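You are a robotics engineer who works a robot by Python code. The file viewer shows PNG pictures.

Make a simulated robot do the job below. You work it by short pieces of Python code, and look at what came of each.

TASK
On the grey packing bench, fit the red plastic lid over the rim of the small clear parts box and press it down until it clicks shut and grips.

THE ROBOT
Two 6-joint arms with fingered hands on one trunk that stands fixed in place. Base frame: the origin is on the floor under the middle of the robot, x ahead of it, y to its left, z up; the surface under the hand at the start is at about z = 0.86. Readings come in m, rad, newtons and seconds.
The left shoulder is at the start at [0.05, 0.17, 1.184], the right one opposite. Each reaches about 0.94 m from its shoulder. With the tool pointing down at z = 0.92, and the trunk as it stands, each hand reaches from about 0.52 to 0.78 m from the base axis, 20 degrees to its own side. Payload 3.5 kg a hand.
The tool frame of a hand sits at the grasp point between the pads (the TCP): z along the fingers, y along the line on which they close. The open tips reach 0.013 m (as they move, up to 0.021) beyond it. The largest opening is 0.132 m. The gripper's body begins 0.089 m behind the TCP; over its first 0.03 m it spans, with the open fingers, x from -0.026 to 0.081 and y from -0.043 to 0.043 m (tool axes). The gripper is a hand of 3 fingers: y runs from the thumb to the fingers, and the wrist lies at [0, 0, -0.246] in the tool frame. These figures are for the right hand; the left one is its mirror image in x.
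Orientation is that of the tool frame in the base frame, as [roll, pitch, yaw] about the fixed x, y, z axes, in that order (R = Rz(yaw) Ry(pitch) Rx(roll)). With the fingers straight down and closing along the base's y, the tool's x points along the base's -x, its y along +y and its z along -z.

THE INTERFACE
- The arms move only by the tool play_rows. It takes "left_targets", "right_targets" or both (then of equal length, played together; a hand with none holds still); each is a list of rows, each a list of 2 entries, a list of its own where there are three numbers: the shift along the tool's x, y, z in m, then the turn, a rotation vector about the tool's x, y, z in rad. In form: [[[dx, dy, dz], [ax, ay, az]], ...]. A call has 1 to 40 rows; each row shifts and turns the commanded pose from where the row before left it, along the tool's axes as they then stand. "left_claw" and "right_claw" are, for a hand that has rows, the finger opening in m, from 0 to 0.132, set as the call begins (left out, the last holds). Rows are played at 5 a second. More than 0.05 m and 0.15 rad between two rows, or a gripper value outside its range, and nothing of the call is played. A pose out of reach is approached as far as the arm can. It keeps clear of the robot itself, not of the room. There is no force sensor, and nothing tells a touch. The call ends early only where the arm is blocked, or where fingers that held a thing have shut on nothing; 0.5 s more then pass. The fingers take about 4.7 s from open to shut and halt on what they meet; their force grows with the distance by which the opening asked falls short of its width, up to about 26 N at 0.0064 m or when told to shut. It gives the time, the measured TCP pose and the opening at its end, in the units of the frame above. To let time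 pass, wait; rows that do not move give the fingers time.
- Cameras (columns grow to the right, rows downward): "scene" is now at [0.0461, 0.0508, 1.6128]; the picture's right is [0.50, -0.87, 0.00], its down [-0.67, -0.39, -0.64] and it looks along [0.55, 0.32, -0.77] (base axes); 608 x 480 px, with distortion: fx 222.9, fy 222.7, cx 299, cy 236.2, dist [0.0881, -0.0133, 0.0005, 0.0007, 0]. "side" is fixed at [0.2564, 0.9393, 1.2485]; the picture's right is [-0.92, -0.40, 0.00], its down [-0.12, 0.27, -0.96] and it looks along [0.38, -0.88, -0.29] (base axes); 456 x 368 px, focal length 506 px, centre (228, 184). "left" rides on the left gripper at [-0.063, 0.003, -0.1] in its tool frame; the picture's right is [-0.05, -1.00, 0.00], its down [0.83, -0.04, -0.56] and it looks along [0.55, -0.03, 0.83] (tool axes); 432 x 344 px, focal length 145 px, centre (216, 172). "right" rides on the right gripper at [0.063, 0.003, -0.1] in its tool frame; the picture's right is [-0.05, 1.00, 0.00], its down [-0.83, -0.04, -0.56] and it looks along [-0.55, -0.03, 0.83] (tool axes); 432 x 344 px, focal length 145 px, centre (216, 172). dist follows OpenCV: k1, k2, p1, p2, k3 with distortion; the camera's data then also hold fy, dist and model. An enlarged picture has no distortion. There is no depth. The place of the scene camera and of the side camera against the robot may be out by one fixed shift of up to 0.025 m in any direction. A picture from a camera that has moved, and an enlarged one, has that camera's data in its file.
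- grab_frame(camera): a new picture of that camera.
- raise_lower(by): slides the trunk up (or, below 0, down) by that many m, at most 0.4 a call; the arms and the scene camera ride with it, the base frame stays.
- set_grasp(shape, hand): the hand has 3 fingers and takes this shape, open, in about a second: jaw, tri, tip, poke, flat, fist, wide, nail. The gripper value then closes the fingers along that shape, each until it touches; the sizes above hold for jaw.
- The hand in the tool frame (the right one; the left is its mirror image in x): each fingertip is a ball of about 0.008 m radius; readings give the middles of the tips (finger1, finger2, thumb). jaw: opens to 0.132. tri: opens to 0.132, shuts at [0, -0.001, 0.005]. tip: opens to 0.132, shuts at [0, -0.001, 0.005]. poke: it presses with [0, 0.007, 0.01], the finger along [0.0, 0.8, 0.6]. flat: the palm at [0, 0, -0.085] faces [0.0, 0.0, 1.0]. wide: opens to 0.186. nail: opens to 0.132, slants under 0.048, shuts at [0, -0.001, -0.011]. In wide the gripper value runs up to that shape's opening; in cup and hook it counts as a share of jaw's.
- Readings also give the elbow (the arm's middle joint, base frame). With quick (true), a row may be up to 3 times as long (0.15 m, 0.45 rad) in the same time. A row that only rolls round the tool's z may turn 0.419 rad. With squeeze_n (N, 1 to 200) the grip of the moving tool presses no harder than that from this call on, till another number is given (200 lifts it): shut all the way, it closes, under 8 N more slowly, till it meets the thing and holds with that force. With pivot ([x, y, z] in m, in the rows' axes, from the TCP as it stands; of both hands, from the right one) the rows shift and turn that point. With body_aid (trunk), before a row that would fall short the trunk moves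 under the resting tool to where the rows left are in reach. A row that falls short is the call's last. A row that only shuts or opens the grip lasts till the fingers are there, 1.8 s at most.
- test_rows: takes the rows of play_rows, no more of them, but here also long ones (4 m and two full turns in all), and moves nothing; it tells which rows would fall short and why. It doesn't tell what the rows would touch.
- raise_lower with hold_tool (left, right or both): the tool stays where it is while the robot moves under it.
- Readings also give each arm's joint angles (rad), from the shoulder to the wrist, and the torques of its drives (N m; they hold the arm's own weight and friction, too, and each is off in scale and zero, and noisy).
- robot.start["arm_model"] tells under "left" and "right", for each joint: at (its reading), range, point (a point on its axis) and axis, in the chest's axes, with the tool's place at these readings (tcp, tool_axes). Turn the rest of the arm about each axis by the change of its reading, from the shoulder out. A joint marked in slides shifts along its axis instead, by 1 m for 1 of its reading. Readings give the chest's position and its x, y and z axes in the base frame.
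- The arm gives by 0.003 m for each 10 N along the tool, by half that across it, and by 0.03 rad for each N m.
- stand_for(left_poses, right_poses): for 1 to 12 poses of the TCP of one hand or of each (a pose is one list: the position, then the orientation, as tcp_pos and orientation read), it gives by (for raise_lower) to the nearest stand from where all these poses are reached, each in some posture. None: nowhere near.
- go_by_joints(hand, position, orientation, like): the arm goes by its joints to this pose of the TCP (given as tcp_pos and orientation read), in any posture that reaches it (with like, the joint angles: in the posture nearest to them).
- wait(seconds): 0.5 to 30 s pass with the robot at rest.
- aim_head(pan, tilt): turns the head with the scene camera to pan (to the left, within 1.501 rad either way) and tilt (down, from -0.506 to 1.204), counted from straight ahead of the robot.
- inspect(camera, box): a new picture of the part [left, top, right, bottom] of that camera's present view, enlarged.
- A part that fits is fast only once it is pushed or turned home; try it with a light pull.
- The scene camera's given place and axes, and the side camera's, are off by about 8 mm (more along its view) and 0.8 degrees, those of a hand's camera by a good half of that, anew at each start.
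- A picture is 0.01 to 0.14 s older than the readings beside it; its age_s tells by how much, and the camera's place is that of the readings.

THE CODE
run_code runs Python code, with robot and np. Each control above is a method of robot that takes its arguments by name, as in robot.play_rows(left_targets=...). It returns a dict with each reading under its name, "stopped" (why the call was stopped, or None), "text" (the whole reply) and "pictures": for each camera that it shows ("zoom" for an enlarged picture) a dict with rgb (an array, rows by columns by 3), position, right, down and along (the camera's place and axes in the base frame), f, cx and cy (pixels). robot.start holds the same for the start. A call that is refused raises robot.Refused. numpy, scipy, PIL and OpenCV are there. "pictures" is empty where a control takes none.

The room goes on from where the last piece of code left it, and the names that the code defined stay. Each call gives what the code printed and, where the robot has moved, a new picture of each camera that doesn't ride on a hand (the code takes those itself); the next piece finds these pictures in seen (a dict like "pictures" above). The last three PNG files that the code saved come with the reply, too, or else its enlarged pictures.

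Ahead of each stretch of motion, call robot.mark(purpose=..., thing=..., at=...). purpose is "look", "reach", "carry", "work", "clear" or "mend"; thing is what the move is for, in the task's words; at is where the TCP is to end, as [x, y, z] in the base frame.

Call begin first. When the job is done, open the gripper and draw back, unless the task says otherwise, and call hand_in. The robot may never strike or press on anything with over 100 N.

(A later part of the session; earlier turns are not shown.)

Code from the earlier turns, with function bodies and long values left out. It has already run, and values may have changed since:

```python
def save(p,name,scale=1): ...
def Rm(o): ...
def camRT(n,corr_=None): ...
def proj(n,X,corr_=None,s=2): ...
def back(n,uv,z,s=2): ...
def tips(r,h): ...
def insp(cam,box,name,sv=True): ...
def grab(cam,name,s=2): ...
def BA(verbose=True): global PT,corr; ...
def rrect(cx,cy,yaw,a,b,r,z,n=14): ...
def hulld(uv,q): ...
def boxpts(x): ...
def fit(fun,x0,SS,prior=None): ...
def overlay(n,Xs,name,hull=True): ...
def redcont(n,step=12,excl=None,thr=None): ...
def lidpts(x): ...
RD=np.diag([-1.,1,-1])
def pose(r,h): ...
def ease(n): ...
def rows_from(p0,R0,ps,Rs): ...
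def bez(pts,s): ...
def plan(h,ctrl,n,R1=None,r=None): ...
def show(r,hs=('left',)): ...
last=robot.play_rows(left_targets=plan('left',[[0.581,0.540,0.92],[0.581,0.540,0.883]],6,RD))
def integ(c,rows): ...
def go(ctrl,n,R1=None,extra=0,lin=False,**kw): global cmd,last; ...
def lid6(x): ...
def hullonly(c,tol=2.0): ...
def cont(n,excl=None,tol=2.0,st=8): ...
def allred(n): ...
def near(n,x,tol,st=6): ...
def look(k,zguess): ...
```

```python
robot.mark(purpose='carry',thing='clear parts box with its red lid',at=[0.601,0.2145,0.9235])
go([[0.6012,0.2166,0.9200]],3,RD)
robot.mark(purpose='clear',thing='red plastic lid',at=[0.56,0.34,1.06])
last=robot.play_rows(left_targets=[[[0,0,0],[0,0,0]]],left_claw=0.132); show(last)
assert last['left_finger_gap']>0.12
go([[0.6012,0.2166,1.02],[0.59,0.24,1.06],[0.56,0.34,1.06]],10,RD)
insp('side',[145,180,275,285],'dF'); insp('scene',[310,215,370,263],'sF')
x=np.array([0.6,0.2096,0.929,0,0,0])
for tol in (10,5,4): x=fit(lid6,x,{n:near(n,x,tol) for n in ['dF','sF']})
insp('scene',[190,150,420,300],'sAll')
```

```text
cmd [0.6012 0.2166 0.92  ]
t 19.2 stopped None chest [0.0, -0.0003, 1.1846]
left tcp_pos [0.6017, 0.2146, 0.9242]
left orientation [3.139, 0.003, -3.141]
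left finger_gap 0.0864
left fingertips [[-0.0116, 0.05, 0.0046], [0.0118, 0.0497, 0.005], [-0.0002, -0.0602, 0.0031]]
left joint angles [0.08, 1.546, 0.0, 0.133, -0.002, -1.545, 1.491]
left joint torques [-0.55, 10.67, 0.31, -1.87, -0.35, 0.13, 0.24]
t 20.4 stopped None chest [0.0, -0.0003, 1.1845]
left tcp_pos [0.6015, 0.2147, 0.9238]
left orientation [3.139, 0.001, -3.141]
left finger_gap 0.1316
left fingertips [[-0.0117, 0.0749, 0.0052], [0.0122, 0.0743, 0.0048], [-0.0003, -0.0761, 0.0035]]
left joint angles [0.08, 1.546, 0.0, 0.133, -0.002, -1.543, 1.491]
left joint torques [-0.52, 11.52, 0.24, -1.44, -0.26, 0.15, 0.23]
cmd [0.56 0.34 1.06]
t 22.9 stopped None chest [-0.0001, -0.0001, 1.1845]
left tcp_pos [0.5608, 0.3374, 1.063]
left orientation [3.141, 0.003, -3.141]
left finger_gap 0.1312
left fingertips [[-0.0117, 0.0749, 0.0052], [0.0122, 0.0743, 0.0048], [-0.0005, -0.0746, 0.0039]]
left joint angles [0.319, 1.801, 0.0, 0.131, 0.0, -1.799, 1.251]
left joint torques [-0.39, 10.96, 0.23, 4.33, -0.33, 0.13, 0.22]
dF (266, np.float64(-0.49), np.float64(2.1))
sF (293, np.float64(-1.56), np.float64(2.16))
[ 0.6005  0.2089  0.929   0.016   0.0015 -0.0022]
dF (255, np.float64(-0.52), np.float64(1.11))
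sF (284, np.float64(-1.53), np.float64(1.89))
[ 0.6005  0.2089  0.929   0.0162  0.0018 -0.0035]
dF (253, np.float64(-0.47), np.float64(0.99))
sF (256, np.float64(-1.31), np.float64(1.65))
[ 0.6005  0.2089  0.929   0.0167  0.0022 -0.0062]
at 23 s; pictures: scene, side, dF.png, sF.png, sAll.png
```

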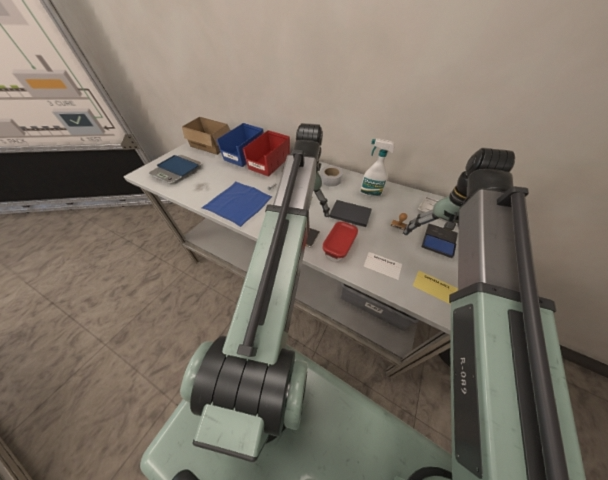

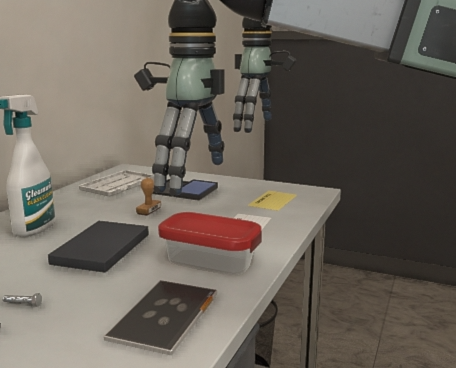

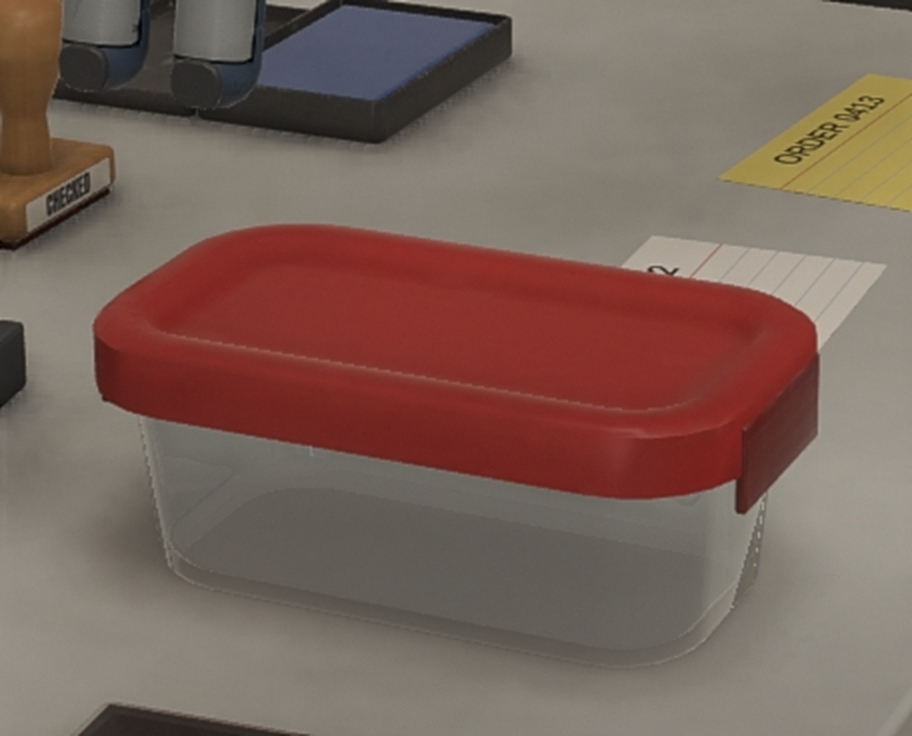

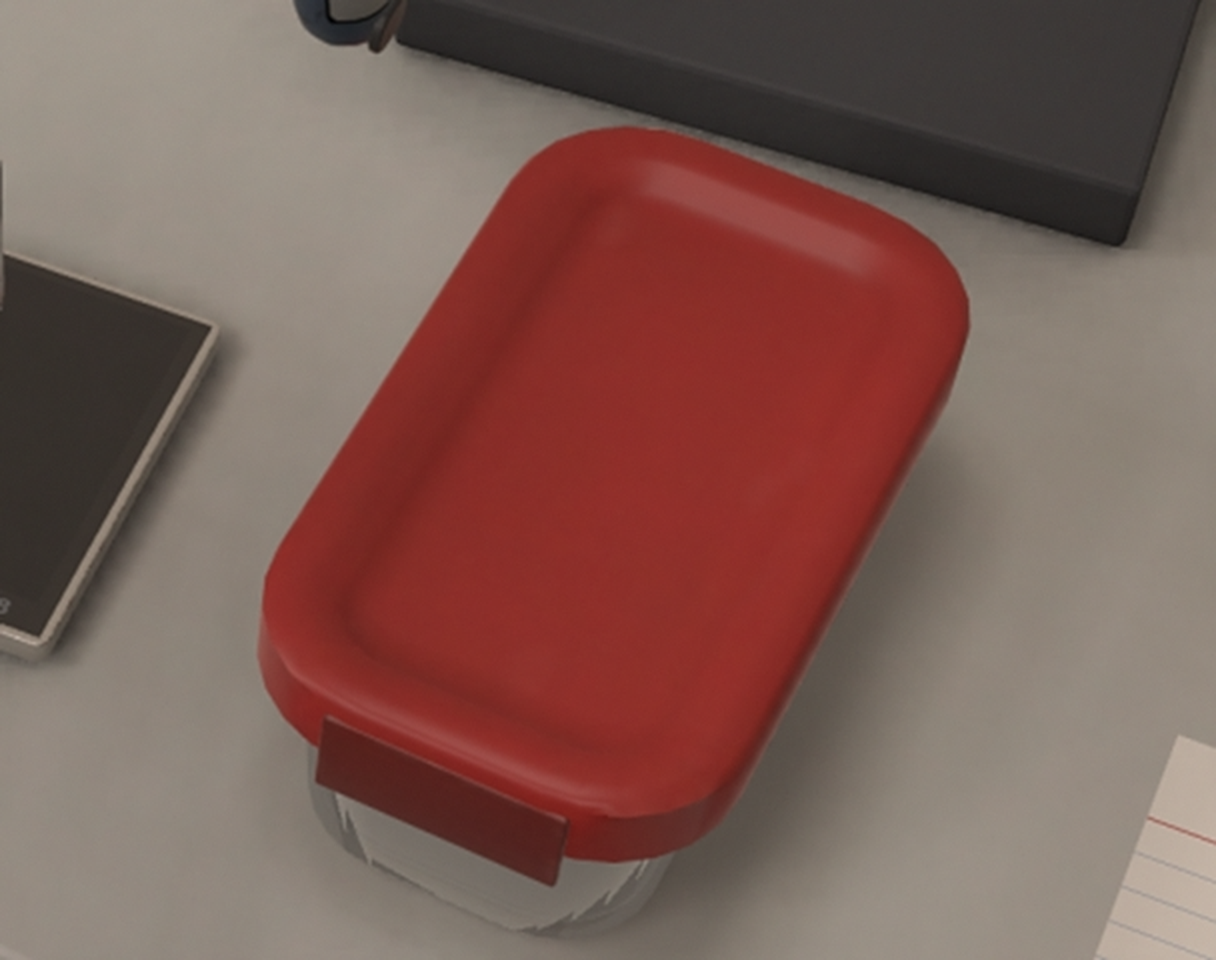

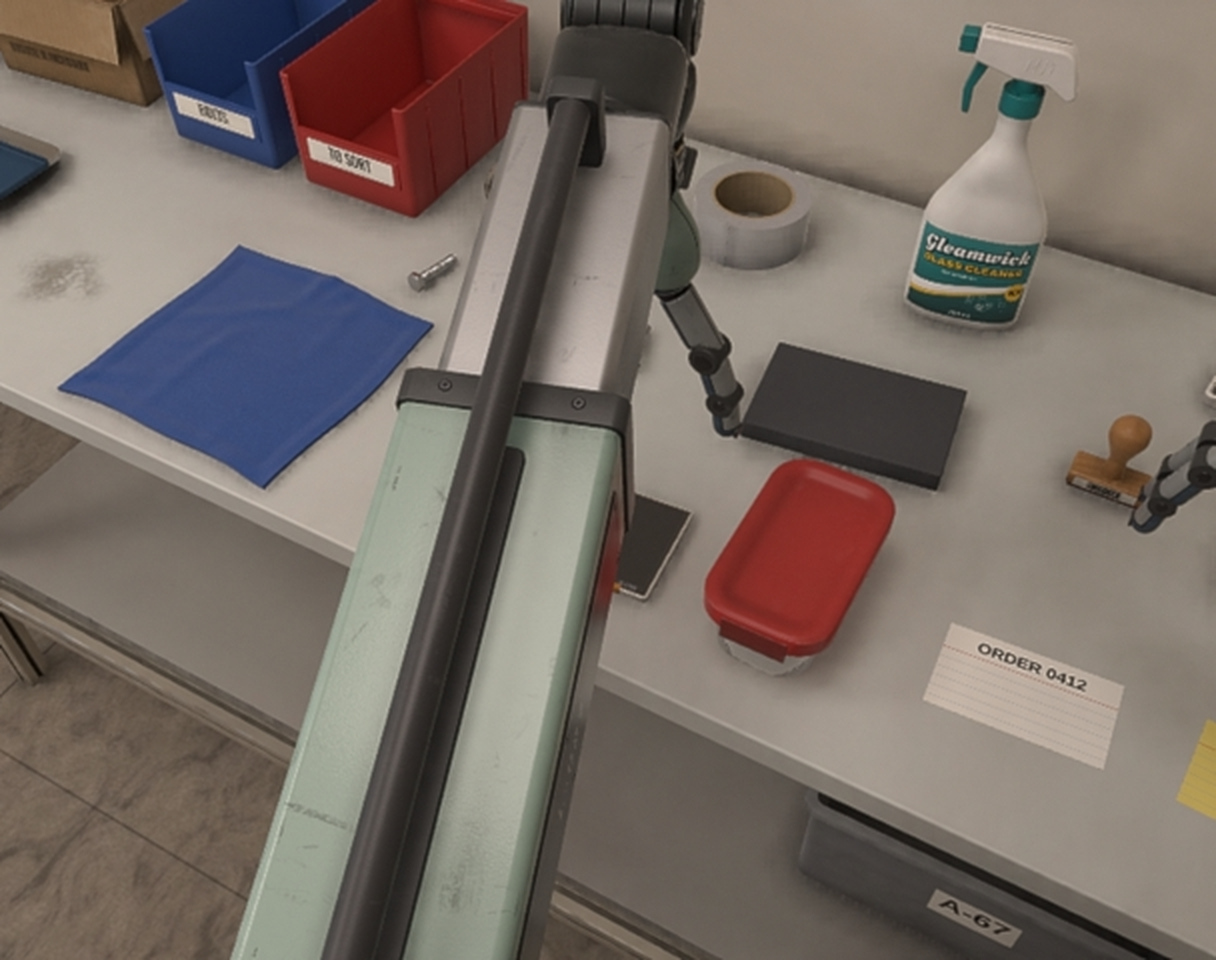

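Request:
hand_in()

```text
Handed in.
```

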